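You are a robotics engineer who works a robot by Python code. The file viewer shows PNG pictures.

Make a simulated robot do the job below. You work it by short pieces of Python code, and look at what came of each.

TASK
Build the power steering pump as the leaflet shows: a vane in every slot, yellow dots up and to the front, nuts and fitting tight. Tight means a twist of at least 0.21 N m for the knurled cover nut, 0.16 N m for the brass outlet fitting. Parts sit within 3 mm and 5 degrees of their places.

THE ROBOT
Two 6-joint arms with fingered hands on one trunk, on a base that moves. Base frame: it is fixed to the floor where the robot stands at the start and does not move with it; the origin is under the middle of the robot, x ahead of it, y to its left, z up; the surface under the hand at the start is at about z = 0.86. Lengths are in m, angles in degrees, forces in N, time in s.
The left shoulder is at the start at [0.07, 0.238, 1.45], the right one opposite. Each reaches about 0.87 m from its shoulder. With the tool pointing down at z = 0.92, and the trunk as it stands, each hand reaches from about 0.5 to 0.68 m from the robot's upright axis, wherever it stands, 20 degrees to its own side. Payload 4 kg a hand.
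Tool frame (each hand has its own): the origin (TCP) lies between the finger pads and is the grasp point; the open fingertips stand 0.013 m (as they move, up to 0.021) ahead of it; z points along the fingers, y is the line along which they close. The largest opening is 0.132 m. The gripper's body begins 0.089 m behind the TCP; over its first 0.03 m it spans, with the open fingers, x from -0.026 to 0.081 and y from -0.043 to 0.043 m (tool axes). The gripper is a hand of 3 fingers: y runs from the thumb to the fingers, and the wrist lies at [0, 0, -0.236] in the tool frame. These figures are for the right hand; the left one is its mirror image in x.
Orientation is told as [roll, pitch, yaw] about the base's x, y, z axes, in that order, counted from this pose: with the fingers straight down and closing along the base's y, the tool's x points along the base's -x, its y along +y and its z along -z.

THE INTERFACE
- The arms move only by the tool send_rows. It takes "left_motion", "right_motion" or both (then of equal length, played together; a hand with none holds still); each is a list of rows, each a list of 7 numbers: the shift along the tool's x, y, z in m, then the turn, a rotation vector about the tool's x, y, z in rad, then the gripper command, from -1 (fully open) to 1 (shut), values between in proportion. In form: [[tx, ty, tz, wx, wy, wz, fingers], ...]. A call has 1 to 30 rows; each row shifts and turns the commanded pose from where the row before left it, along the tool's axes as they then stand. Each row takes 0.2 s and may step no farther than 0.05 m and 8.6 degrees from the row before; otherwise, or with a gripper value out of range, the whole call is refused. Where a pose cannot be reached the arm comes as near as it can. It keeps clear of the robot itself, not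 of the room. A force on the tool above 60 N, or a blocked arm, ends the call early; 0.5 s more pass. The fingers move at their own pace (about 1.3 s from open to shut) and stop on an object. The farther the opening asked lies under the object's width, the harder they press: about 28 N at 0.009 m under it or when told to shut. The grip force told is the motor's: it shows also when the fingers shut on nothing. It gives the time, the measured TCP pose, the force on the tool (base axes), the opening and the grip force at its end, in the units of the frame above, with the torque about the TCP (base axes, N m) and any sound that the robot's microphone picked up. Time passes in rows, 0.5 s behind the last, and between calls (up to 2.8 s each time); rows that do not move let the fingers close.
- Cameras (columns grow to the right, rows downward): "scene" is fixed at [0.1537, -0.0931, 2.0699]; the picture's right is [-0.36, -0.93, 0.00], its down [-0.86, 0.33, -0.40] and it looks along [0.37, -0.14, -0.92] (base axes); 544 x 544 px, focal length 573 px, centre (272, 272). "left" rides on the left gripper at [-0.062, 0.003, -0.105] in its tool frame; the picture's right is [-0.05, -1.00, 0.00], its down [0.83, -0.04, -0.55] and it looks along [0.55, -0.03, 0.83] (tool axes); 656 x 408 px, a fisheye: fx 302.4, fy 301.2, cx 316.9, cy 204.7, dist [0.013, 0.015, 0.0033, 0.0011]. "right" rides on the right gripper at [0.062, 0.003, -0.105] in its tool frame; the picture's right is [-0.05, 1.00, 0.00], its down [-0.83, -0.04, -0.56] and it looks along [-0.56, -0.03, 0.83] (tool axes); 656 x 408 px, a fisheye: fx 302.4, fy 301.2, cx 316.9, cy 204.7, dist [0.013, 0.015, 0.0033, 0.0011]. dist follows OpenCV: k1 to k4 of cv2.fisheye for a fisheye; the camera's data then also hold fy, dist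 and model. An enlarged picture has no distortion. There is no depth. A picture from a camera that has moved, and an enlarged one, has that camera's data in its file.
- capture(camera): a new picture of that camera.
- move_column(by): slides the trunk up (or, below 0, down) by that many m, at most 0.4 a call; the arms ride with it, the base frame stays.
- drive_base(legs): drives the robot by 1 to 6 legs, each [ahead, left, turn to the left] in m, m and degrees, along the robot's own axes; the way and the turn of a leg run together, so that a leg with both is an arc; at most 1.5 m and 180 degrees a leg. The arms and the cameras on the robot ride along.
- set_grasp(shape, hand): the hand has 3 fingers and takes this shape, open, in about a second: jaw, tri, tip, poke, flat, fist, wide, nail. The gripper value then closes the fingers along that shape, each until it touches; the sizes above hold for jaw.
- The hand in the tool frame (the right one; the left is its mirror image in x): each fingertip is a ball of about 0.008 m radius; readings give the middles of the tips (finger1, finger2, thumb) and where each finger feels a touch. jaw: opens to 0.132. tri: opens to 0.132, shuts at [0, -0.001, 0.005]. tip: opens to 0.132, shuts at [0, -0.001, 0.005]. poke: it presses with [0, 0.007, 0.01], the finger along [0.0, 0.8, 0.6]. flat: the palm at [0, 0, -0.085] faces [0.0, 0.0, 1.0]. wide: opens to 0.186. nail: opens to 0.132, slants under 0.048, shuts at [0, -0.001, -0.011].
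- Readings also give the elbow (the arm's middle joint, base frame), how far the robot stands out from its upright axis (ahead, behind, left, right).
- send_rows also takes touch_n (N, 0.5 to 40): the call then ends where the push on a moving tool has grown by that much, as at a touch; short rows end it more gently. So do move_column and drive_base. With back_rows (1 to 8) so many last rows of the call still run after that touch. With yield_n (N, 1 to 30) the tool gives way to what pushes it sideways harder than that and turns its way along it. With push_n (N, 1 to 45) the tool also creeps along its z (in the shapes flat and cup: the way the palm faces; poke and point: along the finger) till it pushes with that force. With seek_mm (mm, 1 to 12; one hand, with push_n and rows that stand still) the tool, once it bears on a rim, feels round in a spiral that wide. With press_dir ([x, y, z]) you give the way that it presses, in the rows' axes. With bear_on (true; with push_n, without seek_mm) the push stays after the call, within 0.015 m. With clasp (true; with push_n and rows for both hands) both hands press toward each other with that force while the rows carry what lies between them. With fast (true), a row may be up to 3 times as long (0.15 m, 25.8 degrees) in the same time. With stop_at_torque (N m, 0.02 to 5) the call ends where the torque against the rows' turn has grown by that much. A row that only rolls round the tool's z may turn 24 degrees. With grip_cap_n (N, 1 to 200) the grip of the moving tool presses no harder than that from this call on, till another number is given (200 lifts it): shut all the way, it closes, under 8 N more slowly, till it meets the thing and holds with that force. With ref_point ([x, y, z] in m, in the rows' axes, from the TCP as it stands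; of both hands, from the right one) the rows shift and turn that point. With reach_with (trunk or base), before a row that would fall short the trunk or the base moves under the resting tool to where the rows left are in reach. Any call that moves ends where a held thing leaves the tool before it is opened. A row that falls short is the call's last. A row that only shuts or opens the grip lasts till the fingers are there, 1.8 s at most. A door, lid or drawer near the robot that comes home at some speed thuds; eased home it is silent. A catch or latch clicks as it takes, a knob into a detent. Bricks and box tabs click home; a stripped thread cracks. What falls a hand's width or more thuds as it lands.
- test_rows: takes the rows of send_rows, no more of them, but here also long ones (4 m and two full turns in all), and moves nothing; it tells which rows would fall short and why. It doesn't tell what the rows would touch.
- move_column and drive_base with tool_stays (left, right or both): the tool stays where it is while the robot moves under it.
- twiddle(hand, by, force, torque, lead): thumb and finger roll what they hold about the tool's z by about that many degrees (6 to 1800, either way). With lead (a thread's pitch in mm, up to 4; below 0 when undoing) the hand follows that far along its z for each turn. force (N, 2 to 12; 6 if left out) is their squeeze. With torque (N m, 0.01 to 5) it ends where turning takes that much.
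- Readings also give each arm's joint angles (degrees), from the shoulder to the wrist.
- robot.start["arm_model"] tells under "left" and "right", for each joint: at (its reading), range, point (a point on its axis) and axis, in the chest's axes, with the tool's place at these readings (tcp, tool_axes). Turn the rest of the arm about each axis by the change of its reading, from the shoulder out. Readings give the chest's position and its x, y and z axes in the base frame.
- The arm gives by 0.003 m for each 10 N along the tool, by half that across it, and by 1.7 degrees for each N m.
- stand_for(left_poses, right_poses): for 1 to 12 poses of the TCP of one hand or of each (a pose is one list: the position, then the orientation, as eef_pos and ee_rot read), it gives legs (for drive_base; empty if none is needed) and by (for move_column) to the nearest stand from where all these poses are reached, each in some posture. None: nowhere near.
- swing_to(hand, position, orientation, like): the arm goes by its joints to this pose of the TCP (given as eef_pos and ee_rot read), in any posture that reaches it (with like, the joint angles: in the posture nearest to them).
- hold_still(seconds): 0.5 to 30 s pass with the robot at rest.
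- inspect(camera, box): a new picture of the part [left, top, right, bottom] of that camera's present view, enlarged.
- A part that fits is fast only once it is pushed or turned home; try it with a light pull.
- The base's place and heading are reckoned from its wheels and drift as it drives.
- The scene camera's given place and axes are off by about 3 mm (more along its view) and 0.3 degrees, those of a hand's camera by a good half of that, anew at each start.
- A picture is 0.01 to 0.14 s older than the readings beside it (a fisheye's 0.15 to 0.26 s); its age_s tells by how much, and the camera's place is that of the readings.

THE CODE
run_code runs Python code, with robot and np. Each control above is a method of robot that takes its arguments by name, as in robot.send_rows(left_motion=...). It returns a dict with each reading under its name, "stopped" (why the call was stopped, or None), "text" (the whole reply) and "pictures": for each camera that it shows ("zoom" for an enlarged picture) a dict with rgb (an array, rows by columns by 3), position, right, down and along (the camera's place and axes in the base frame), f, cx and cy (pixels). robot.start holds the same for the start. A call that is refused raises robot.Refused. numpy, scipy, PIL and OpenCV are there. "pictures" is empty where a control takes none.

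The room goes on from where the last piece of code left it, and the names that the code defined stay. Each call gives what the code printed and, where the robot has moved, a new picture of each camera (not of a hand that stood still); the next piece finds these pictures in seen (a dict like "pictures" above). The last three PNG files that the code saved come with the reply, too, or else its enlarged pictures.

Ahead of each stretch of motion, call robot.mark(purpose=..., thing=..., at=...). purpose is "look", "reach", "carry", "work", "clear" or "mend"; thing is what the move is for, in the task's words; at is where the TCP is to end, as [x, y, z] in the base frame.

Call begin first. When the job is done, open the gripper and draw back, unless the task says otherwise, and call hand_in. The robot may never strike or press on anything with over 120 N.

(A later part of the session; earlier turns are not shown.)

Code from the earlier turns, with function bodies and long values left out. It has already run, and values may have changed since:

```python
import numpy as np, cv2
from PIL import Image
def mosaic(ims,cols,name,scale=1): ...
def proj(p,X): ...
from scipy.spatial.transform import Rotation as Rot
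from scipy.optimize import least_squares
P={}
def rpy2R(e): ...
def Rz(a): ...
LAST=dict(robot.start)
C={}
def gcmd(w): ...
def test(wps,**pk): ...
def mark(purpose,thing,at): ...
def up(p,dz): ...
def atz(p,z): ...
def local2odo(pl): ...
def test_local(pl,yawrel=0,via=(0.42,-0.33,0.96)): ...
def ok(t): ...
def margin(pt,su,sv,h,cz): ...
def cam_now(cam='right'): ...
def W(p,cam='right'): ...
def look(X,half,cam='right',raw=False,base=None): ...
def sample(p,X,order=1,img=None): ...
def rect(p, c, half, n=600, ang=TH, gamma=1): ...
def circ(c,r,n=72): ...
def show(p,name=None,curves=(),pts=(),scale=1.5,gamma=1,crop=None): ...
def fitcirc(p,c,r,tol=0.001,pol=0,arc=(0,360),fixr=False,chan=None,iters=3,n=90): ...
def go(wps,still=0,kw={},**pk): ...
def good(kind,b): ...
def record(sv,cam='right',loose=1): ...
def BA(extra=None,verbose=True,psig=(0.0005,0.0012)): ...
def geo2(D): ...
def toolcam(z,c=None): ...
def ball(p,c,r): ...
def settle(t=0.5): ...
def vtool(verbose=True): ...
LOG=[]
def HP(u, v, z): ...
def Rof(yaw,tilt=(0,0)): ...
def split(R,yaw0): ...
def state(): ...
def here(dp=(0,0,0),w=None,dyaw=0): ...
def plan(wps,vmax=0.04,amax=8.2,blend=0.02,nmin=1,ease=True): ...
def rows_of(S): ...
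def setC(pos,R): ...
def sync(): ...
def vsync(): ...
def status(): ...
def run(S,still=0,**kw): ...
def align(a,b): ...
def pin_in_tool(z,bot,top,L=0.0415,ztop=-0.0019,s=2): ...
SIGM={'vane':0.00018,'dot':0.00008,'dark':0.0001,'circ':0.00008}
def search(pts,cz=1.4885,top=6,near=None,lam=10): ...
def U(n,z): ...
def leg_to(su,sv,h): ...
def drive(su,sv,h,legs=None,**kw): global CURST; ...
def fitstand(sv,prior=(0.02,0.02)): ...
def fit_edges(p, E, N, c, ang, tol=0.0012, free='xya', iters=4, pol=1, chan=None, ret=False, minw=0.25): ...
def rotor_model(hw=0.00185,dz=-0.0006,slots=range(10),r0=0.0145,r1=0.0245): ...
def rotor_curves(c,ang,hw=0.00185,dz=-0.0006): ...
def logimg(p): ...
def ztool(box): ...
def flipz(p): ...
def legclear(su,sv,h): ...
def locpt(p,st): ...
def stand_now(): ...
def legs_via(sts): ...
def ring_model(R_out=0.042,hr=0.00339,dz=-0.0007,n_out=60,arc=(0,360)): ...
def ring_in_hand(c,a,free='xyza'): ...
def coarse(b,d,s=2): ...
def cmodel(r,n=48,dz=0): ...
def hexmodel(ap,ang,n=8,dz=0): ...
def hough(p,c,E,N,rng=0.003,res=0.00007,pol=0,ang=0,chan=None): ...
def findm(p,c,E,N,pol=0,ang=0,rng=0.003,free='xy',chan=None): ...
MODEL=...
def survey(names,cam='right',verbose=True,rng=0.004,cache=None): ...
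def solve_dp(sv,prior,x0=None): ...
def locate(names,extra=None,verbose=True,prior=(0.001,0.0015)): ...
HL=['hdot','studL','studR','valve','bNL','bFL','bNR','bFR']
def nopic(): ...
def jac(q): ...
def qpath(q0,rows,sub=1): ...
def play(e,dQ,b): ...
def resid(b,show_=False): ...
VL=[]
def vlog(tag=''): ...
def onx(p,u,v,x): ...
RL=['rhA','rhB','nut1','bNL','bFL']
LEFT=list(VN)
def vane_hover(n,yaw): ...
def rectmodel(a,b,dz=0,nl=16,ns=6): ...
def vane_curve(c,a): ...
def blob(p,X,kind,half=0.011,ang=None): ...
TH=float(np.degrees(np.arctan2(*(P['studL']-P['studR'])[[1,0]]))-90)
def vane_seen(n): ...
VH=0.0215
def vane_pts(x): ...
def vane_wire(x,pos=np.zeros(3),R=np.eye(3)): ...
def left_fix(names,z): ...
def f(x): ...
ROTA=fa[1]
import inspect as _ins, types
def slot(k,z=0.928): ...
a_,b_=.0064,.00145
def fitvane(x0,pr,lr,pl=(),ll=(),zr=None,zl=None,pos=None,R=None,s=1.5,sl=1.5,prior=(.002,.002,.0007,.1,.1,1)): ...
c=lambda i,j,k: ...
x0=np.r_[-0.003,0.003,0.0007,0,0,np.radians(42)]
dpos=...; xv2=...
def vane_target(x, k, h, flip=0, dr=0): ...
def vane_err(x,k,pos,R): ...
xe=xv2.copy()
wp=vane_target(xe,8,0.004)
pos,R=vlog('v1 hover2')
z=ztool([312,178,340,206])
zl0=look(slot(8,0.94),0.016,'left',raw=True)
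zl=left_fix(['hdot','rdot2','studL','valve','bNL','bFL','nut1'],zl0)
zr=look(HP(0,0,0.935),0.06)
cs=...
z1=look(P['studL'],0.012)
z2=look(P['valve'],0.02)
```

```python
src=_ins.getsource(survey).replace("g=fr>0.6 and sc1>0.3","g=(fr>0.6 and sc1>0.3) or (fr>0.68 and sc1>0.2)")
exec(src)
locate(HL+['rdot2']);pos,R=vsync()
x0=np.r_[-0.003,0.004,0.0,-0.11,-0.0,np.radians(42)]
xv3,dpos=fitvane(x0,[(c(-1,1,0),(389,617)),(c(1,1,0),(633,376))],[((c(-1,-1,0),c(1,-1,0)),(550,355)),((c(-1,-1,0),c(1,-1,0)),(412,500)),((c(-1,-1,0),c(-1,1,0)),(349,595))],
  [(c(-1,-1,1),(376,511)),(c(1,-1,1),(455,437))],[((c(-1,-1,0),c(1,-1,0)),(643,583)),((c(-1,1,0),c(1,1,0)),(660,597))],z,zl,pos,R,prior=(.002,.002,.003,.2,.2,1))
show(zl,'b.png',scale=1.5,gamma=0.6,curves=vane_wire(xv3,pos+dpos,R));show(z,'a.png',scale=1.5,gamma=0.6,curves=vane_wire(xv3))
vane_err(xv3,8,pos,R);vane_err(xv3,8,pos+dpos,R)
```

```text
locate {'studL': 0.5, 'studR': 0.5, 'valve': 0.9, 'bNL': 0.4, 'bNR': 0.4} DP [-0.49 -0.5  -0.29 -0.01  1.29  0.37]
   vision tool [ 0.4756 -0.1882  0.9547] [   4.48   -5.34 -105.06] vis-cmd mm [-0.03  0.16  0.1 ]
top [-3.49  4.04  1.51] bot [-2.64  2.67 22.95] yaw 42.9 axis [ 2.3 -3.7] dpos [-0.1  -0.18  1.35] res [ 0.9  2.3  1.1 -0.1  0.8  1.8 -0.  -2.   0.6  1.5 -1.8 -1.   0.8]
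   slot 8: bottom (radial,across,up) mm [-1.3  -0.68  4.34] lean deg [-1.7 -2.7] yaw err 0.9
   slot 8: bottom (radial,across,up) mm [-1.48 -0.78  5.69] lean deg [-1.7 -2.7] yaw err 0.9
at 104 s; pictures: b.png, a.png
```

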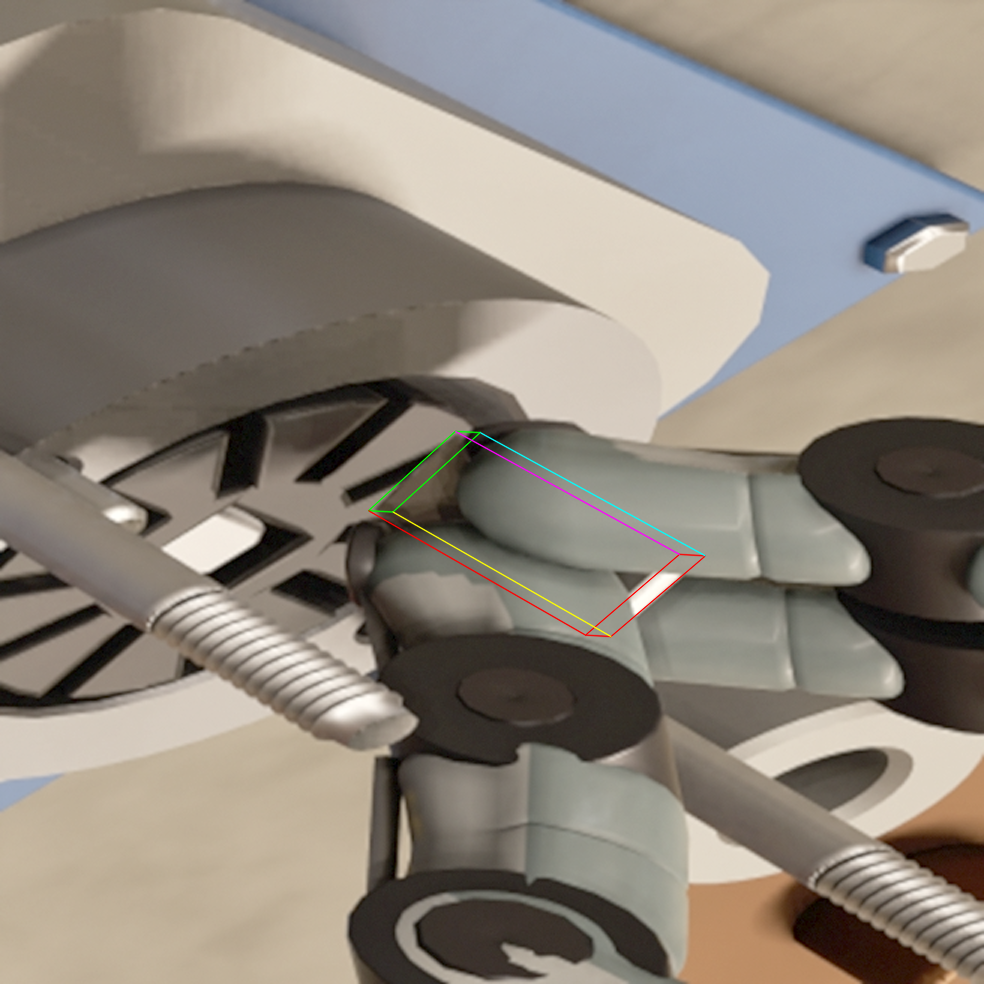

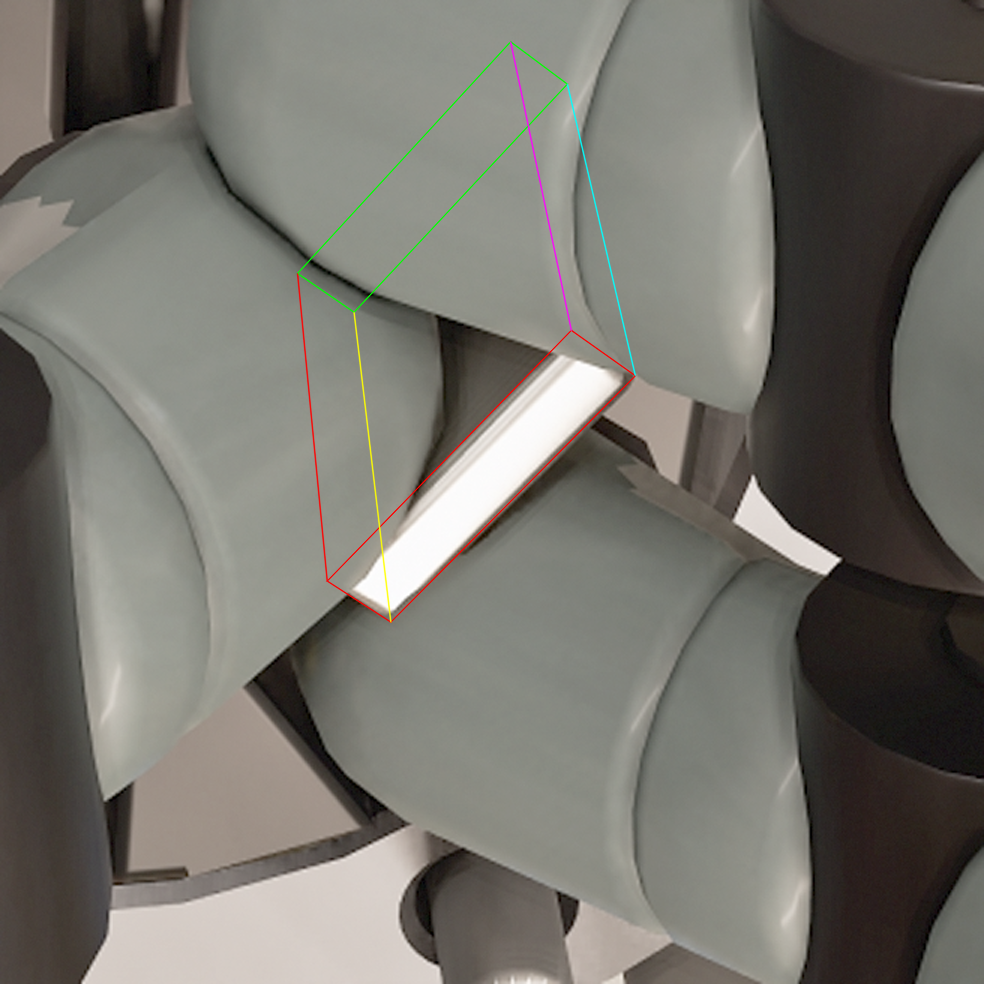

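```python
im=show(zl,scale=6,gamma=0.6)
Image.fromarray(im[4*400:4*650,4*330:4*720]).save('b.png')
```

```text
at 104 s; pictures: b.png
```

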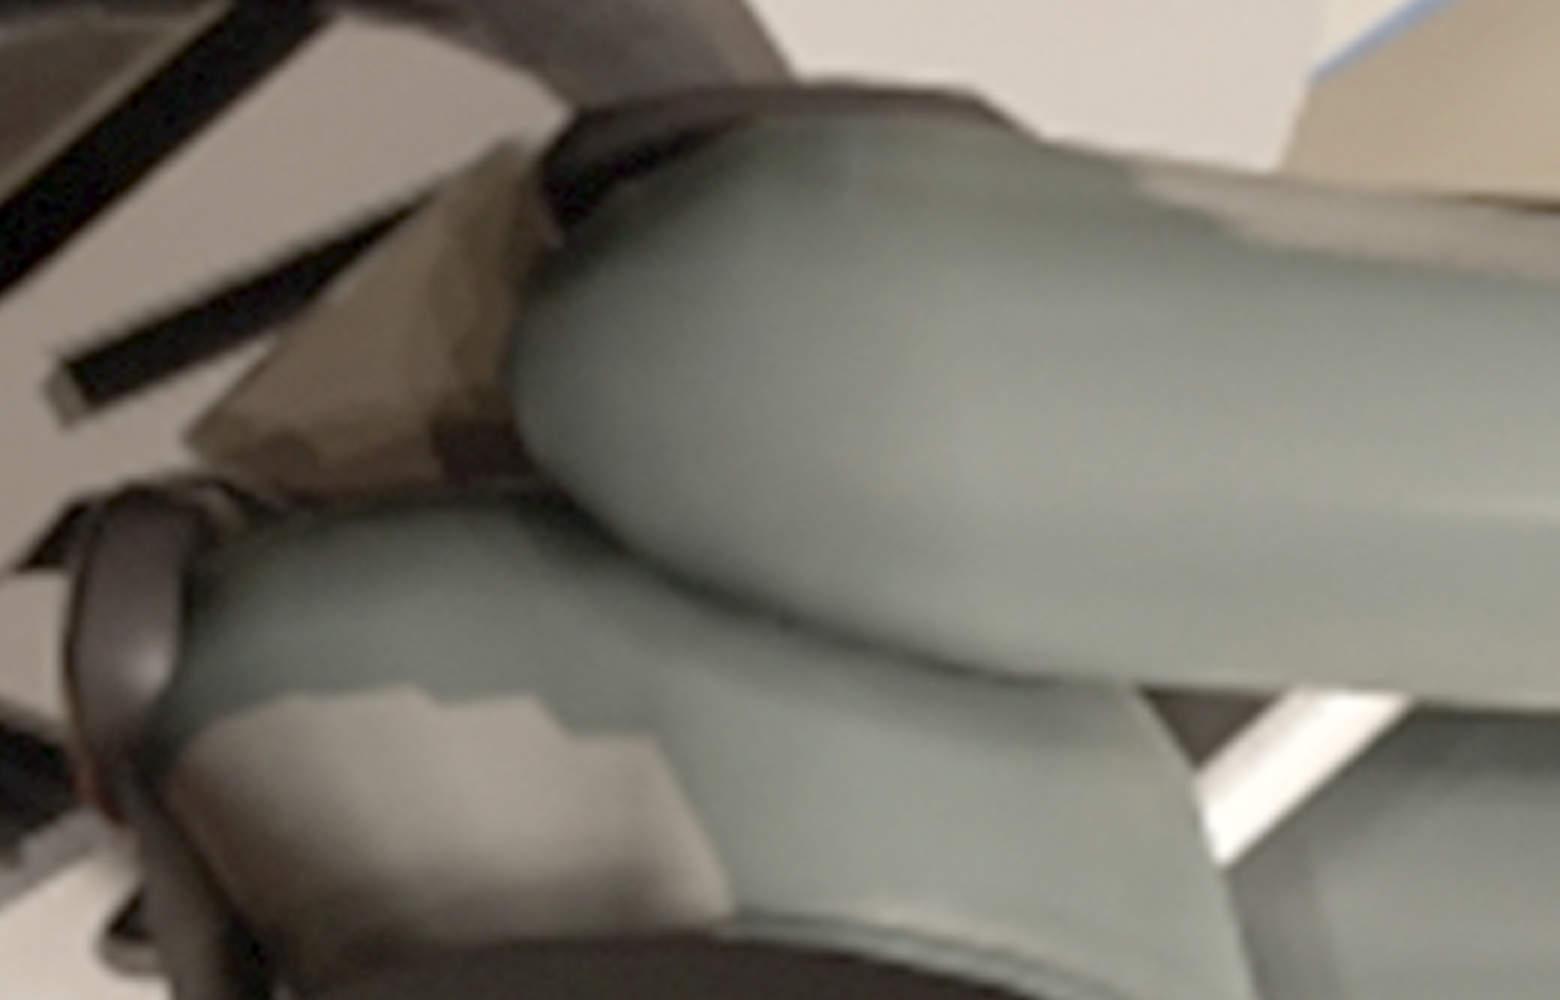

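```python
ch=.0004
Ry=lambda a:Rot.from_rotvec([0,a,0]).as_matrix()
x0=np.r_[-0.003,0.004,0.0,Rot.from_matrix(Rz(43)@Rot.from_rotvec([np.radians(7.5),0,0]).as_matrix()).as_rotvec()]
print(x0)
A=.0061
for vh in(.0212,.0215,.0218):
  VH=vh
  xv3,dpos=fitvane(x0,[([-A,b_-ch,0],(388,612)),([A,b_-ch,0],(622,378))],[(([-A,-b_,ch],[A,-b_,ch]),(550,355)),(([-A,-b_,ch],[A,-b_,ch]),(412,500))],
  [([-A,-b_,VH-ch],(375.75,510)),([A,-b_,VH-ch],(455,435.5))],[(([-A,-b_,ch],[A,-b_,ch]),(641.25,582.5)),(([-A,b_-ch,0],[A,b_-ch,0]),(658.75,597.5))],z,zl,pos,R,prior=(.002,.002,.003,.035,.1,1))
  vane_err(xv3,8,pos,R);vane_err(xv3,8,pos+dpos,R)
VH=.0215
```

```text
[-0.003   0.004   0.      0.1247  0.0491  0.7494]
top [-3.1   4.11  0.88] bot [-1.68  2.2  21.95] yaw 42.8 axis [ 3.9 -5.2] dpos [ 0.02 -0.1   0.81] res [ 0.9  1.6  1.   0.4  0.8  1.8 -1.1 -0.1  0.6 -0.6 -1.   0.7]
   slot 8: bottom (radial,across,up) mm [-0.92  0.44  5.2 ] lean deg [-1.6 -0.5] yaw err 1.0
   slot 8: bottom (radial,across,up) mm [-0.95  0.35  6.02] lean deg [-1.6 -0.5] yaw err 1.0
top [-3.2   4.12  1.05] bot [-2.19  2.46 22.47] yaw 42.9 axis [ 2.7 -4.4] dpos [-0.   -0.12  0.96] res [ 0.8  1.8  1.2  0.4  0.9  1.9 -1.1 -0.2  0.4 -0.8 -1.   0.4]
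   slot 8: bottom (radial,across,up) mm [-1.12 -0.16  4.76] lean deg [-1.9 -1.9] yaw err 0.8
   slot 8: bottom (radial,across,up) mm [-1.18 -0.26  5.72] lean deg [-1.9 -1.9] yaw err 0.8
top [-3.28  4.12  1.22] bot [-2.7   2.71 22.96] yaw 43.1 axis [ 1.5 -3.7] dpos [-0.02 -0.14  1.1 ] res [ 0.8  1.9  1.3  0.4  0.9  2.  -1.1 -0.3  0.2 -1.1 -0.9  0.1]
   slot 8: bottom (radial,across,up) mm [-1.32 -0.75  4.33] lean deg [-2.2 -3.2] yaw err 0.6
   slot 8: bottom (radial,across,up) mm [-1.41 -0.86  5.43] lean deg [-2.2 -3.2] yaw err 0.6
at 104 s; pictures: none, as the robot has not moved
```

```python
er=Rz(ROTA+36*8)@np.array([1.,0,0]);et=Rz(ROTA+36*8)@np.array([0,1.,0])
d0=er*0.0009-et*0.0002
z0=C['p'][2]
mark('carry','vane',C['p']+d0+[0,0,-0.012])
r=run([here(d0+[0,0,-0.002]),here(d0+[0,0,-0.0045]),here(d0+[0,0,-0.007]),here(d0+[0,0,-0.0095]),here(d0+[0,0,-0.012])],still=2,touch_n=2.0)
locate(HL+['rdot2']);pos,R=vlog('v1 in');vane_err(xv2,8,pos,R)
z=ztool([312,178,340,206]);show(z,'a.png',scale=1.2,gamma=0.6,curves=vane_wire(xv2))
zl=look(slot(8,0.935),0.016,'left');show(zl,'b.png',scale=1.5,gamma=0.6)
```

```text
t 105.2 stop: None | pos [0.4697, -0.1965, 0.9447] rot [4.5, -5.4, -106.3] F [-0.4, -0.5, 2.5] T [0.0, -0.01, -0.02] w 0.0 gf 6.1 q [3.7, 40.9, 0.0, 73.9, 34.2, -81.0, 36.5]
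    right_touch: [[0.0105, 0.0001, 0.0093], [-0.0077, 0.0011, 0.0033], [-0.0019, -0.0009, 0.0033]]
    right joints allow a turn about the tool's z of: [130.0, -200.0]
    meanF [-0.2, -0.39, 1.2]
   world [ 0.4752 -0.1891  0.9447] yaw -104.87 tilt [-6.37 -2.95] | meas-cmd mm [-1.28 -1.27  2.04] dyaw -0.02 dtilt [-0.07 -0.  ]
   locate {'studL': 0.0, 'studR': 0.4, 'valve': 0.9, 'bNL': 0.2, 'bNR': 0.6} DP [ 0.67  0.04 -1.03 -0.77 -0.17 -0.68]
   vision tool [ 0.4765 -0.1883  0.9426] [   4.52   -5.34 -105.  ] vis-cmd mm [ 0.02 -0.42 -0.08]
   slot 8: bottom (radial,across,up) mm [ 0.28  0.21 -7.03] lean deg [-0.1  0.2] yaw err 1.6
at 105 s; pictures: scene, right, a.png, b.png
```

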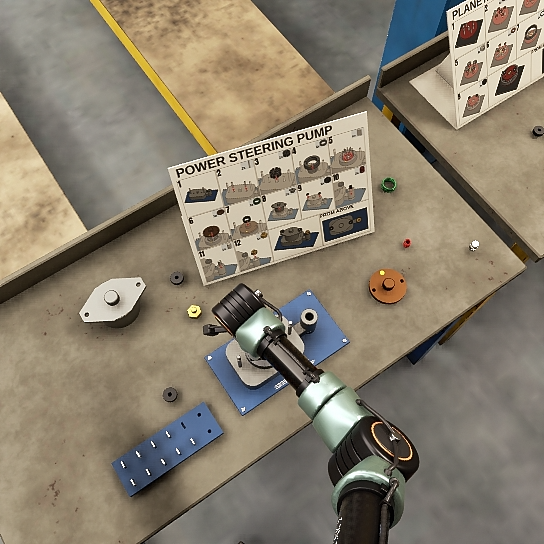

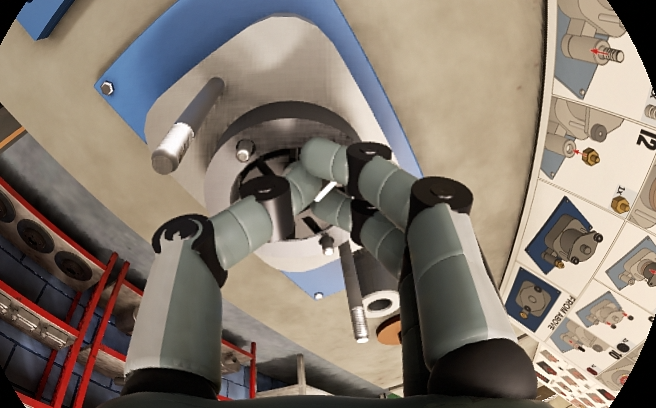

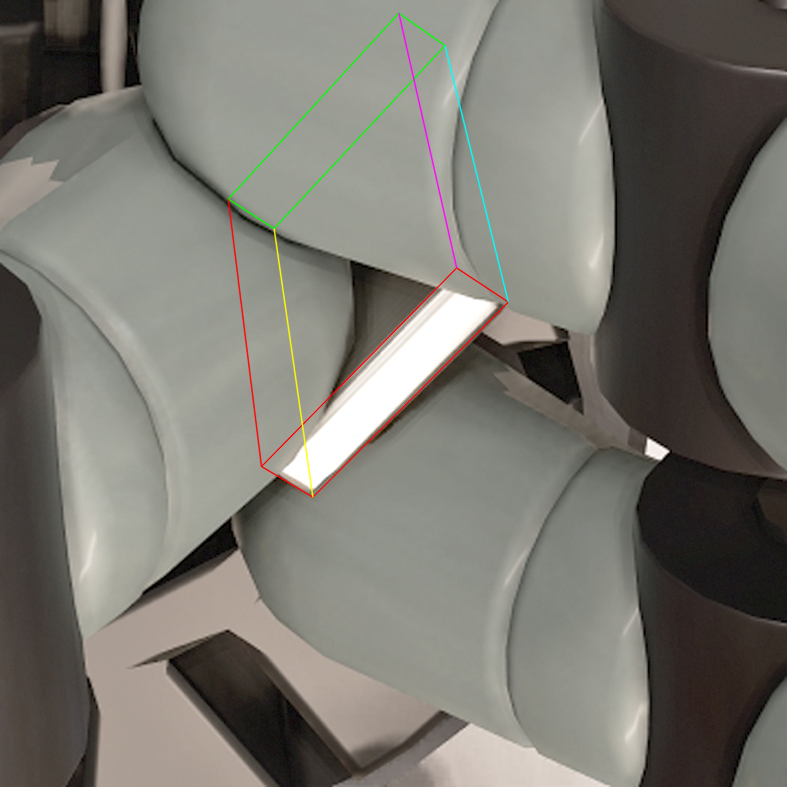

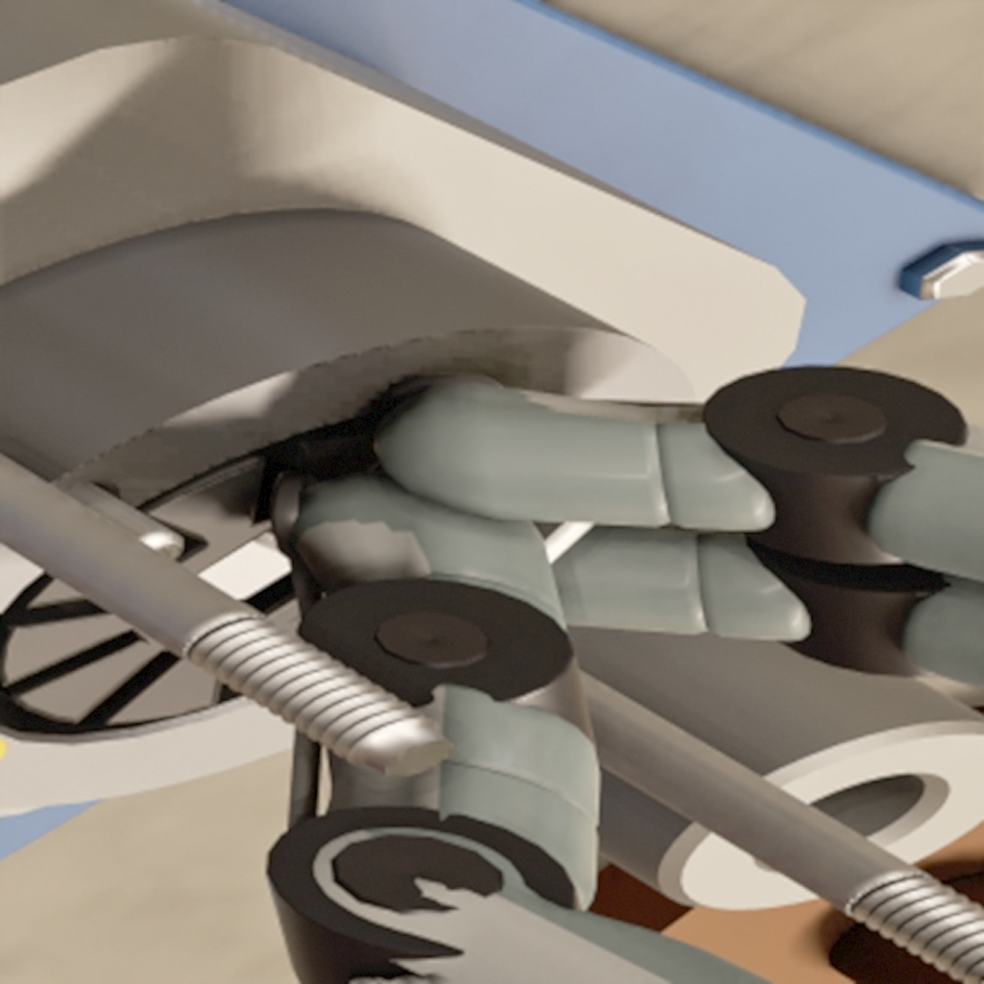

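```python
mark('clear','vane',C['p']+[0,0,0.001])
r=run([here((0,0,0.001),w=0.008)],still=2)
print(r['right_fingertips'])
z=ztool([290,150,360,220]);show(z,'a.png',scale=1.4,gamma=0.6)
```

```text
t 106.3 stop: None | pos [0.4716, -0.196, 0.9449] rot [4.5, -5.4, -106.3] F [-0.1, 0.2, 1.3] T [0.03, -0.03, 0.0] w 0.0069 gf 0.1 q [3.6, 40.9, 0.0, 74.3, 34.3, -81.1, 36.6]
    right_touch: [-, -, [0.0049, -0.0128, 0.0138]]
    right joints allow a turn about the tool's z of: [130.0, -200.0]
    meanF [0.4, 0.07, 0.44]
   world [ 0.4771 -0.1886  0.9449] yaw -104.87 tilt [-6.37 -2.95] | meas-cmd mm [ 0.59 -0.31  1.31] dyaw -0.08 dtilt [-0.06  0.05]
[[0.0125, 0.0079, 0.004], [-0.012, 0.0113, 0.005], [0.0003, -0.011, 0.0027]]
at 106 s; pictures: scene, right, a.png
```

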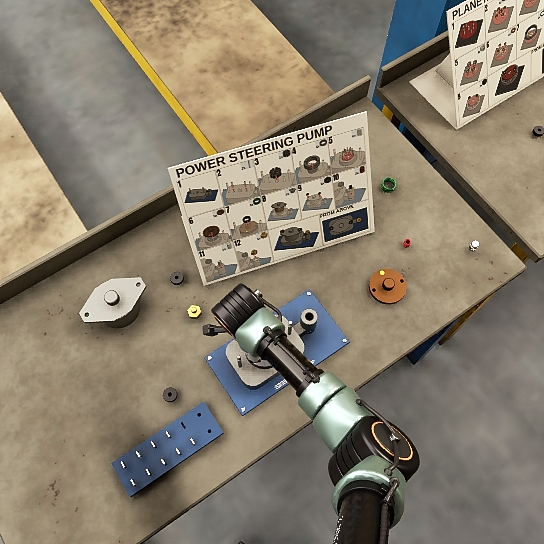

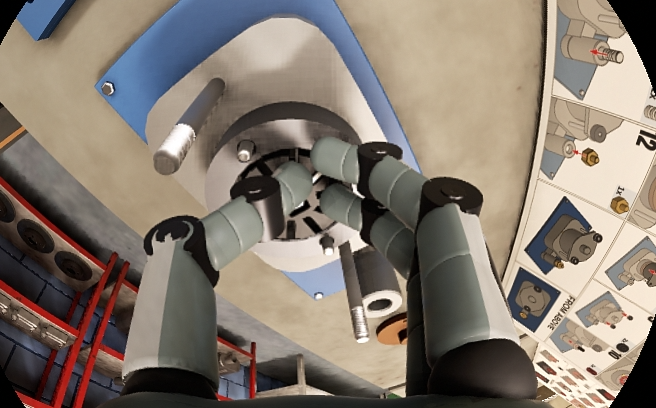

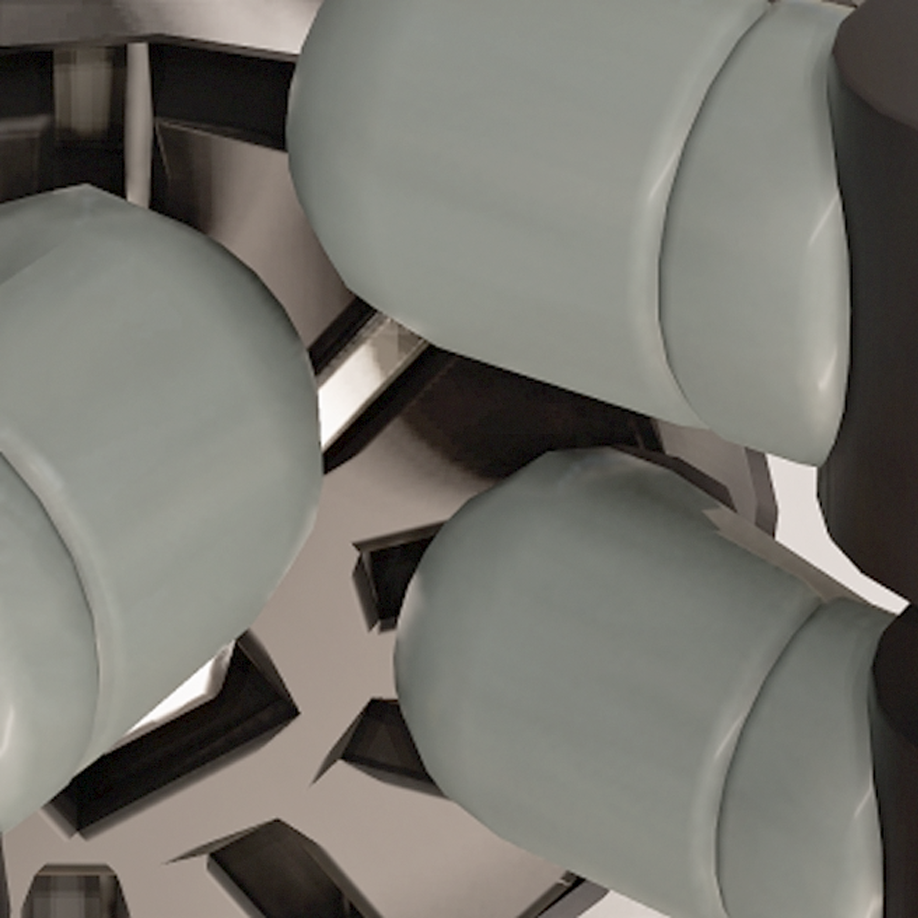

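```python
for l in LOG[-9:-4]: print(np.round(l['rows'],4).tolist(),l['kw'],l['after']['time_s'])
dA=np.array([np.cos(np.radians(42.8)),-np.sin(np.radians(42.8)),0]);aA=np.array([-0.075,-0.081,0.994]);aA/=np.linalg.norm(aA);dA-=aA*(aA@dA);dA/=np.linalg.norm(dA)
XA=np.r_[0.0055,0.0012,0.0013,Rot.from_matrix(np.stack([dA,np.cross(aA,dA),aA],1)).as_rotvec()]
def hand_pts(w,held=None):
    h=w*500;o=[]
    def seg(a,b,r):
        for t in np.linspace(0,1,7): o.append([*(np.array(a)*(1-t)+np.array(b)*t),r])
    for x in(12,-12):
        seg((x,7+h,5),(x,23+h,-13),9);seg((x,23+h,-13),(x,35+h,-40),11.5);seg((x,35+h,-40),(x,28,-85),12.5)
    seg((0,-8-h,3.5),(0,-20-h,-13),9.5);seg((0,-20-h,-13),(0,-41-h,-40),12);seg((0,-41-h,-40),(0,-30,-85),13)
    o=np.array(o)/1000
    return o if held is None else np.r_[o,held]
def vane_balls(x): return np.array([[*vane_pts(x)([s*.0045,0,zz]),.002] for s in(-1,0,1) for zz in(.002,.008,.014,.0195)])
OBS={'studL':(P['studL'],.004),'studR':(P['studR'],.004),'pinL':(HP(0,34.5,0.9363),.003),'pinR':(HP(0,-34.5,0.9363),.003),'valve':(P['valve'],.019)}
def clear(S,held=None,obs=None,sub=4):
    S=np.r_[[state()],S] if sub>1 else np.array(S);t=np.linspace(0,len(S)-1,(len(S)-1)*sub+1);S=np.stack([np.interp(t,np.arange(len(S)),S[:,k]) for k in range(7)],1);out={}
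    for s in S:
        H=hand_pts(s[4],held);X=H[:,:3]@Rof(s[3],s[5:7]).T+s[:3]
        for n,(c_,r_) in (obs or OBS).items():
            d=np.hypot(np.maximum(np.hypot(*(X[:,:2]-c_[:2]).T)-r_,0),np.maximum(X[:,2]-c_[2],0))-H[:,3]
            out[n]=min(out.get(n,9),d.min())
    return {k:round(float(v)*1000,1) for k,v in out.items()}
def pick_target(n,dz=0,x=None,top=None,ang=None):
    x=XA if x is None else x
    Rv=Rot.from_rotvec(x[3:]).as_matrix();Rt=rpy2R([0,0,TH if ang is None else ang])@Rv.T
    p=(P[n] if top is None else top)+[0,0,dz]-Rt@x[:3];y,t=split(Rt,-30);return (p,y,0.008,t)
def slot_target(x,k,h,dr=0):
    wp=vane_target(x,k,h,flip=int(k>5),dr=dr);return (wp[0],(wp[1]+30+180)%360-180-30,None,wp[3])
print(pick_target('V2'))
for k in range(10):
    wp=slot_target(XA,k,-0.006);s=np.r_[wp[0],wp[1],0.008,wp[3]]
    t=robot.test_rows(right_motion=rows_of(plan([(up(C['p'],0.05),),(up(wp[0],0.05),wp[1],None,wp[3]),wp],amax=20)))
    print(k,round(wp[1],1),clear([s],sub=1),ok(t) or t['text'][:200])
for n in LEFT:
    wp=pick_target(n);t=robot.test_rows(right_motion=rows_of(plan([(up(C['p'],0.05),),(up(wp[0],0.05),wp[1],None,wp[3]),wp],amax=20)));print(n,ok(t) or t['text'][:300])
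```

```text
[[0.0, -0.0, -0.002, 0.0, 0.0, 0.0, -0.4545], [0.0, 0.0, 0.0, 0.0, 0.0, 0.0, -0.4545], [0.0, 0.0, 0.0, 0.0, 0.0, 0.0, -0.4545]] {} 90.0
[[0.0, -0.0, -0.0219, 0.0, 0.0, 0.0, -0.4545], [0.0014, -0.0015, -0.0363, -0.0001, -0.0, 0.0099, -0.4361], [0.0159, -0.0172, -0.0171, -0.0007, -0.0005, 0.1195, -0.2131], [0.0151, -0.0206, -0.0006, -0.0008, -0.0004, 0.1305, 0.0278], [0.0146, -0.0213, 0.0024, -0.0006, -0.0002, 0.1305, 0.2282], [0.0154, -0.0218, 0.0064, -0.0002, -0.0, 0.1305, 0.3682], [0.0142, -0.0233, 0.0083, 0.0, 0.0, 0.1305, 0.4795], [0.0111, -0.025, 0.0083, 0.0, 0.0, 0.1305, 0.5908], [0.0077, -0.0262, 0.0083, 0.0, 0.0, 0.1305, 0.7021], [0.0043, -0.027, 0.0114, 0.0, 0.0, 0.1305, 0.8135], [0.0003, -0.0123, 0.0325, 0.0, 0.0, 0.0588, 0.8636], [0.0, 0.0, 0.0182, 0.0, 0.0, 0.0, 0.8636], [0.0, 0.0, 0.0, 0.0, 0.0, 0.0, 0.8636], [0.0, 0.0, 0.0, 0.0, 0.0, 0.0, 0.8636], [0.0, 0.0, 0.0, 0.0, 0.0, 0.0, 0.8636]] {} 93.9
[[-0.0003, 0.0001, 0.0032, -0.0008, 0.0001, -0.0021, 0.8636], [-0.0004, 0.0001, 0.0054, -0.0011, 0.0001, -0.0029, 0.8636], [-0.0001, 0.0, 0.0054, -0.0003, 0.0, -0.0007, 0.8636], [0.0, 0.0, 0.0027, 0.0, 0.0, 0.0, 0.8636], [0.0, 0.0, 0.0, 0.0, 0.0, 0.0, 0.8636], [0.0, 0.0, 0.0, 0.0, 0.0, 0.0, 0.8636]] {} 95.2
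[[-0.0003, -0.0022, -0.0, 0.0, 0.0, 0.0, 0.8636], [0.0, 0.0, 0.0, 0.0, 0.0, 0.0, 1.0], [0.0, 0.0, 0.0, 0.0, 0.0, 0.0, 1.0], [0.0, 0.0, 0.0, 0.0, 0.0, 0.0, 1.0], [0.0, 0.0, 0.0, 0.0, 0.0, 0.0, 1.0]] {'grip_cap_n': 6} 96.3
[[0.0, 0.0, -0.0058, 0.0, 0.0, 0.0, 1.0], [0.0, 0.0, -0.0097, 0.0, 0.0, 0.0, 1.0], [0.0, 0.0, -0.0097, 0.0, 0.0, 0.0, 1.0], [0.0, 0.0, -0.0048, 0.0, 0.0, 0.0, 1.0], [0.0, 0.0, 0.0, 0.0, 0.0, 0.0, 1.0], [0.0, 0.0, 0.0, 0.0, 0.0, 0.0, 1.0]] {} 97.6
(array([0.3774, 0.035 , 0.8867]), np.float64(-29.541987682194218), 0.008, array([6.1683, 1.453 ]))
0 -119.6 {'studL': 21.3, 'studR': 29.2, 'pinL': 4.1, 'pinR': 19.5, 'valve': 75.4} True
1 -83.6 {'studL': 27.3, 'studR': 41.3, 'pinL': 2.0, 'pinR': 20.6, 'valve': 80.8} True
2 -47.6 {'studL': 22.4, 'studR': 44.7, 'pinL': 10.3, 'pinR': 18.5, 'valve': 79.1} True
3 -11.6 {'studL': 22.5, 'studR': 16.3, 'pinL': 19.1, 'pinR': 12.0, 'valve': 53.1} True
4 24.4 {'studL': 25.6, 'studR': -10.2, 'pinL': 18.8, 'pinR': -4.1, 'valve': 42.2} True
5 60.4 {'studL': 29.3, 'studR': 21.4, 'pinL': 19.6, 'pinR': 4.3, 'valve': 55.6} True
6 -83.6 {'studL': 63.6, 'studR': 20.5, 'pinL': 39.2, 'pinR': 2.3, 'valve': 52.2} True
7 -47.6 {'studL': 49.8, 'studR': 13.3, 'pinL': 28.3, 'pinR': 6.1, 'valve': 58.9} True
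8 -11.6 {'studL': 24.3, 'studR': 4.1, 'pinL': 13.4, 'pinR': 13.8, 'valve': 57.2} True
9 24.4 {'studL': 0.8, 'studR': 26.7, 'pinL': -0.1, 'pinR': 25.6, 'valve': 70.4} True
V2 True
V3 True
V4 True
V5 True
W1 True
W2 True
W3 True
W4 True
W5 True
at 106 s; pictures: scene
```

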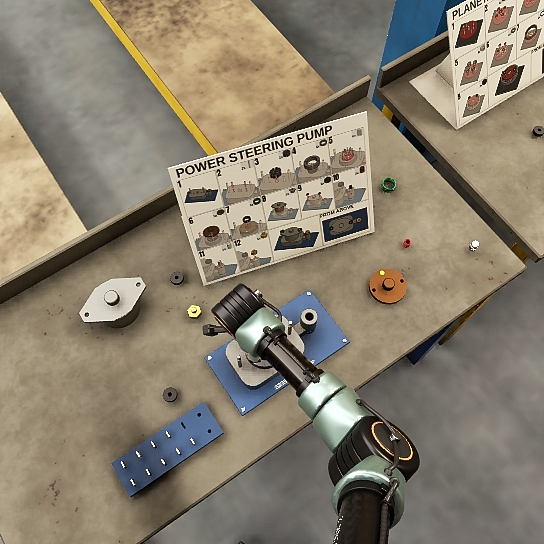

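```python
Mx=np.diag([-1,1,1.]);RA=Rot.from_rotvec(XA[3:]).as_matrix()
XB=np.r_[-0.0012-XA[0],XA[1],XA[2],Rot.from_matrix(Mx@RA@Mx).as_rotvec()]
for k in range(10):
    for nm,x in(('A',XA),('B',XB)):
        for fl in(0,1):
            wp=vane_target(x,k,-0.006,flip=fl);y=(wp[1]+250)%360-250;s=np.r_[wp[0],y,0.008,wp[3]];cl=clear([s],sub=1)
            print(k,nm,fl,round(y,1),'stud',min(cl['studL'],cl['studR']),'pin',min(cl['pinL'],cl['pinR']))
print(pick_target('W5',x=XB))
```

```text
0 A 0 -119.6 stud 21.3 pin 4.1
0 A 1 60.4 stud -4.5 pin -4.3
0 B 0 -34.0 stud -5.2 pin -3.6
0 B 1 -214.0 stud 22.8 pin 5.6
1 A 0 -83.6 stud 27.3 pin 2.0
1 A 1 96.4 stud 21.0 pin 2.7
1 B 0 2.0 stud 0.7 pin -0.1
1 B 1 -178.0 stud -9.3 pin -3.8
2 A 0 -47.6 stud 22.4 pin 10.3
2 A 1 -227.6 stud 14.5 pin 6.9
2 B 0 38.0 stud 3.7 pin 13.8
2 B 1 -142.0 stud 15.6 pin 11.7
3 A 0 -11.6 stud 16.3 pin 12.0
3 A 1 -191.6 stud 4.8 pin 12.0
3 B 0 74.0 stud 12.6 pin 5.3
3 B 1 -106.0 stud 22.4 pin 9.8
4 A 0 24.4 stud -10.2 pin -4.1
4 A 1 -155.6 stud 0.2 pin -0.8
4 B 0 -250.0 stud 19.2 pin 1.1
4 B 1 -70.0 stud 27.9 pin 2.5
5 A 0 60.4 stud 21.4 pin 4.3
5 A 1 -119.6 stud -4.2 pin -4.4
5 B 0 -214.0 stud -5.8 pin -3.2
5 B 1 -34.0 stud 22.3 pin 5.1
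6 A 0 96.4 stud 26.8 pin 1.6
6 A 1 -83.6 stud 20.5 pin 2.3
6 B 0 -178.0 stud 0.3 pin -0.5
6 B 1 2.0 stud -9.5 pin -4.2
7 A 0 -227.6 stud 21.2 pin 9.6
7 A 1 -47.6 stud 13.3 pin 6.1
7 B 0 -142.0 stud 5.0 pin 13.5
7 B 1 38.0 stud 15.7 pin 11.3
8 A 0 -191.6 stud 17.5 pin 13.4
8 A 1 -11.6 stud 4.1 pin 13.4
8 B 0 -106.0 stud 12.8 pin 6.5
8 B 1 74.0 stud 23.4 pin 11.0
9 A 0 -155.6 stud -10.9 pin -3.2
9 A 1 24.4 stud 0.8 pin -0.1
9 B 0 -70.0 stud 20.3 pin 1.5
9 B 1 -250.0 stud 28.5 pin 3.1
(array([0.3083, 0.1227, 0.8866]), np.float64(56.05798056662894), 0.008, array([6.1681, 1.4536]))
at 106 s; pictures: none, as the robot has not moved
```

```python
def rack_obs(skip=None):
    o={}
    for n in LEFT:
        if n==skip: continue
        for s_ in(-1,0,1): o[n+str(s_)]=(P[n]+Rz(TH)@np.array([s_*.0045,0,0]),.002)
    return o
def route(wp,held=None,rise=0.02,drop=0.02,need=9,skip=None):
    p0=C['p'];y0=C['yaw'];best=None
    big={'studL':OBS['studL'],'studR':OBS['studR']}
    for u,v,zz in [(u,v,zz) for u in(-75,-60,-45,-30,0) for v in(30,62,90) for zz in(0.955,0.97,0.985,1.0,1.012)]:
        m=HP(u,v,zz);a=up(p0,rise);b=up(wp[0],drop)
        fr=np.linalg.norm(m-a)/(np.linalg.norm(m-a)+np.linalg.norm(b-m))
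        wps=[(a,y0+(wp[1]-y0)*0.02,None,None),(m,y0+(wp[1]-y0)*fr,None,C['tilt']+(wp[3]-C['tilt'])*fr),(b,wp[1]-(wp[1]-y0)*0.02,wp[2],wp[3]),wp]
        S=plan(wps,blend=0.03);L=np.linalg.norm(np.diff(np.r_[[state()],S][:,:3],axis=0),axis=1).sum();cost=len(S)*0.01+L
        if best is not None and cost>=best[0]: continue
        cl=clear(S,held,big,sub=3)
        if min(cl.values())<need: continue
        mid=S[1:-2];c2=clear(mid,held,{'ring':(P['rot'],.043),'pinL':OBS['pinL'],'pinR':OBS['pinR'],'hs':(HP(0,45,0.9065),.06)},sub=1)
        if min(c2.values())<6: continue
        best=(cost,wps,S,(u,v,zz),cl,c2)
    print('   route',best[3],len(best[2]),'rows',best[4],best[5],'rack',min(clear(best[2],held,rack_obs(skip)).values()) if rack_obs(skip) else None)
    return best[1]
def to_vane(n,x):
    wp=pick_target(n,0.003,x)
    if x is XB: wp=(wp[0],wp[1]-180,wp[2],wp[3])
    wps=route(wp,skip=n);mark('reach','vane',wp[0]);go(wps,still=2,blend=0.03)
    locate(RL+[m for m in LEFT if m!=n]);return vlog('at '+n)
wp=pick_target('V2',0.003);wps=route(wp,skip='V2');print(plan(wps,blend=0.03).round(3))
```

```text
route (-60, 30, 0.985) 11 rows {'studL': 10.7, 'studR': 45.6} {'ring': 32.2, 'pinL': 24.5, 'pinR': 43.7, 'hs': 36.0} rack 9.2
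[[   0.469   -0.188    0.963 -101.732    0.008   -6.005   -2.886]
 [   0.435   -0.188    0.975  -93.971    0.008   -4.643   -2.401]
 [   0.405   -0.183    0.981  -86.214    0.008   -3.26    -1.908]
 [   0.393   -0.16     0.976  -78.45     0.008   -1.915   -1.428]
 [   0.391   -0.128    0.965  -70.682    0.008   -0.591   -0.956]
 [   0.388   -0.096    0.954  -62.914    0.008    0.734   -0.484]
 [   0.386   -0.064    0.943  -55.146    0.008    2.059   -0.012]
 [   0.383   -0.032    0.932  -47.378    0.008    3.383    0.46 ]
 [   0.38    -0.       0.922  -39.61     0.008    4.708    0.933]
 [   0.378    0.031    0.907  -31.834    0.008    5.986    1.388]
 [   0.377    0.035    0.89   -29.542    0.008    6.168    1.453]]
at 106 s; pictures: none, as the robot has not moved
```

```python
def route(wp,held=None,rise=0.02,drop=0.016,need=10,skip=None,tail=(0.006,0)):
    p0=C['p'];y0=C['yaw'];best=None
    big={'studL':OBS['studL'],'studR':OBS['studR']}
    for u,v,zz in [(u,v,zz) for u in(-75,-60,-45,-30,0) for v in(30,62,90) for zz in(0.955,0.97,0.985,1.0,1.012)]:
        m=HP(u,v,zz);a=up(p0,rise);b=up(wp[0],drop)
        fr=np.linalg.norm(m-a)/(np.linalg.norm(m-a)+np.linalg.norm(b-m))
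        wps=[(a,y0,None,None),(m,y0+(wp[1]-y0)*fr,None,C['tilt']+(wp[3]-C['tilt'])*fr),(up(b,0.012),wp[1],wp[2],wp[3]),(b,)]
        S=plan(wps,blend=0.03);S=np.r_[S,[S[-1]+[0,0,t-drop,0,0,0,0] for t in tail]]
        L=np.linalg.norm(np.diff(np.r_[[state()],S][:,:3],axis=0),axis=1).sum();cost=len(S)*0.01+L
        if best is not None and cost>=best[0]: continue
        cl=clear(S,held,big,sub=3)
        if min(cl.values())<need: continue
        mid=S[1:-3];c2=clear(mid,held,{'ring':(P['rot'],.043),'pinL':OBS['pinL'],'pinR':OBS['pinR'],'hs':(HP(0,45,0.9065),.06)},sub=1)
        if min(c2.values())<6: continue
        best=(cost,wps,S,(u,v,zz),cl,c2)
    print('   route',best[3],len(best[2]),'rows',best[4],best[5],'rack',min(clear(best[2],held,rack_obs(skip)).values()) if rack_obs(skip) else None)
    return best[2]
def goS(S,still=0,**kw):
    t=robot.test_rows(right_motion=rows_of(S[:30]))
    if not ok(t): raise RuntimeError(t['text'])
    return run(S,still,**kw)
def to_vane(n,x):
    wp=pick_target(n,0.003,x)
    if x is XB: wp=(wp[0],wp[1]-180,wp[2],wp[3])
    S=route(wp,skip=n);mark('reach','vane',wp[0]);goS(S,still=2)
    locate(RL+[m for m in LEFT if m!=n]);return vlog('at '+n)
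pos,R=to_vane('V2',XA)
zr=look(P['V2']-[0,0,0.005],0.02);show(zr,'a.png',curves=[vane_curve(P['V2'],TH)],scale=1.4,gamma=0.7)
print(LAST['right_fingertips'])
```

```text
route (-60, 30, 0.985) 13 rows {'studL': 11.8, 'studR': 45.1} {'ring': 32.0, 'pinL': 24.2, 'pinR': 43.2, 'hs': 39.5} rack 9.2
t 110.1 stop: None | pos [0.3774, 0.0296, 0.8905] rot [4.5, 4.5, -30.7] F [-0.3, 0.6, -1.2] T [-0.01, 0.01, 0.0] w 0.0075 gf 0.1 q [4.5, 14.1, 0.0, 80.7, 20.1, -83.8, -32.2]
    right joints allow a turn about the tool's z of: [200.0, -140.0]
    meanF [-0.04, -0.13, 0.04]
   world [0.3781 0.035  0.8905] yaw -29.66 tilt [6.13 1.69] | meas-cmd mm [ 0.72 -0.08  0.85] dyaw -0.12 dtilt [-0.04  0.24]
   locate {'rhB': 0.2, 'nut1': 0.3, 'bNL': 1.1, 'V3': 0.8, 'V4': 0.9, 'W1': 1.6, 'W2': 0.7, 'W3': 1.2} DP [-0.57  0.7   0.7   0.23 -0.02  1.03]
   vision tool [0.3775 0.0348 0.8893] [  4.53   4.46 -29.38] vis-cmd mm [ 0.14 -0.2  -0.36]
[[0.0118, 0.0115, 0.0058], [-0.0121, 0.0121, 0.0046], [0.0002, -0.0126, 0.0045]]
at 110 s; pictures: scene, right, a.png
```

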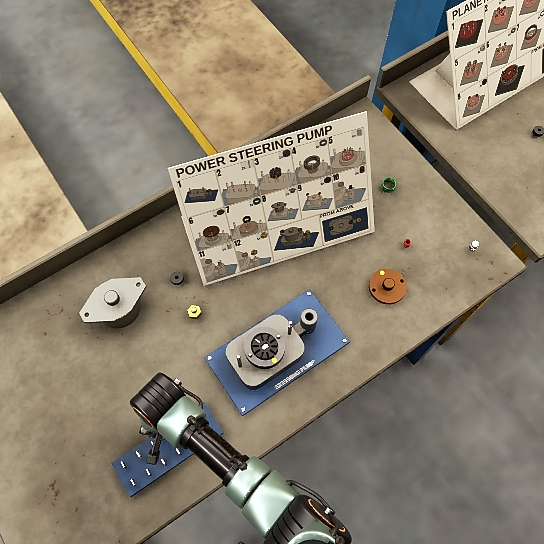

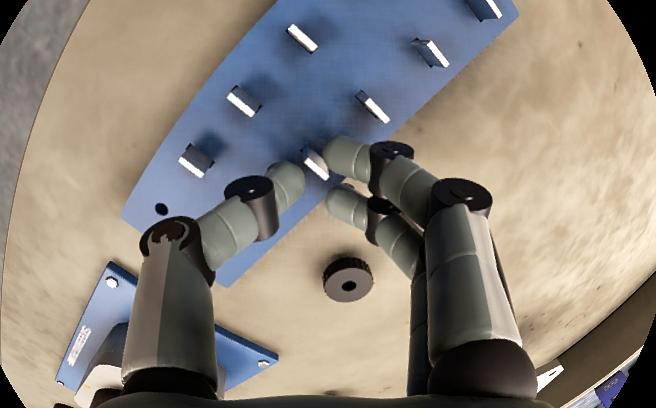

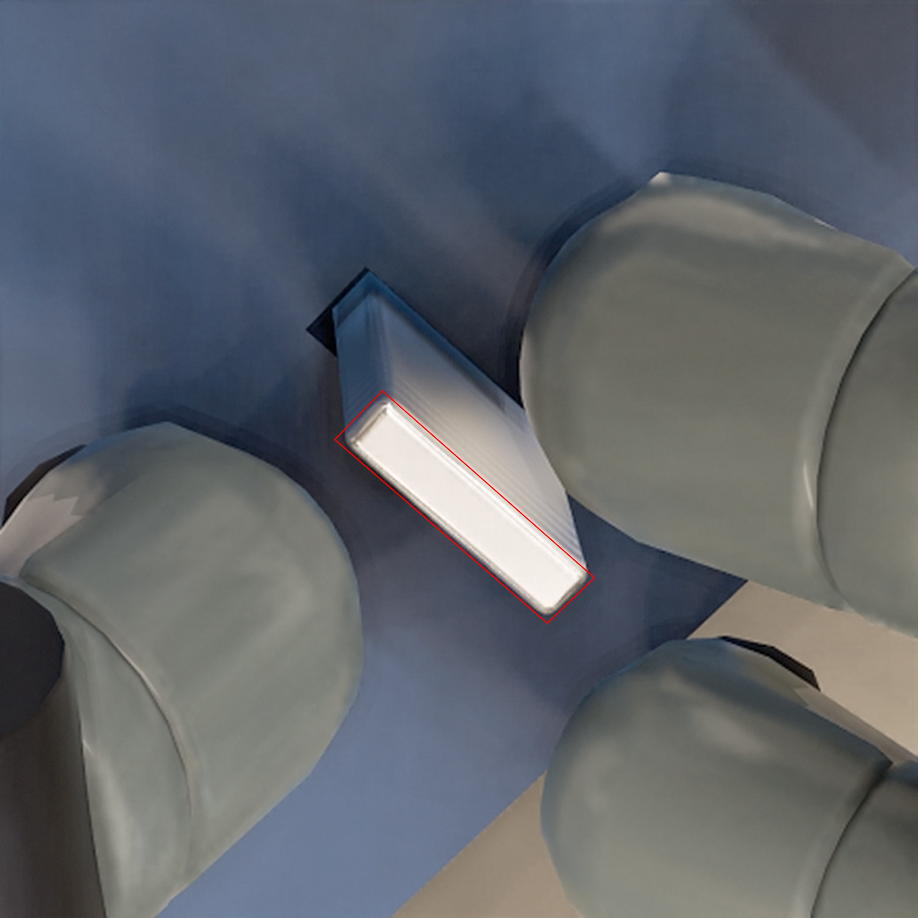

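```python
def grab(n,x):
    wp=pick_target(n,0,x)
    if x is XB: wp=(wp[0],wp[1]-180,wp[2],wp[3])
    s=np.r_[wp[0],wp[1],wp[2],wp[3]];s2=s.copy();s2[4]=0
    mark('reach','vane',wp[0]);r=run([s,s2],still=2,grip_cap_n=6);print('   tips',r['right_fingertips']);LEFT.remove(n);return r
r=grab('V2',XA)
locate(RL+LEFT);pos,R=vlog('grab')
z=ztool([290,145,345,200]);show(z,'a.png',scale=1.5,gamma=0.7,curves=vane_wire(XA))
```

```text
t 111.3 stop: None | pos [0.3778, 0.0314, 0.888] rot [4.4, 4.5, -30.7] F [-0.8, 0.1, 0.6] T [-0.03, 0.03, -0.03] w 0.0 gf 6.2 q [4.8, 13.9, 0.0, 79.9, 19.9, -83.4, -32.4]
    right_touch: [[0.0069, 0.0019, 0.004], -, [0.0004, 0.001, 0.0055]]
    right joints allow a turn about the tool's z of: [200.0, -140.0]
    meanF [-0.5, -0.6, 1.86]
   world [0.3785 0.0368 0.888 ] yaw -29.66 tilt [6.05 1.74] | meas-cmd mm [1.09 1.73 1.35] dyaw -0.12 dtilt [-0.12  0.29]
   tips [[0.0125, 0.0075, 0.0051], [-0.0123, 0.0038, 0.004], [0.0008, -0.0049, 0.0033]]
   locate {'rhB': 0.2, 'nut1': 0.5, 'bNL': 0.8, 'V3': 1.3, 'W1': 1.6, 'W2': 0.5, 'W3': 1.0} DP [-0.04  1.11 -0.34 -0.61  0.06 -0.28]
   vision tool [0.378  0.0355 0.8869] [  4.47   4.43 -29.41] vis-cmd mm [0.64 0.42 0.2 ]
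at 111 s; pictures: scene, right, a.png
```

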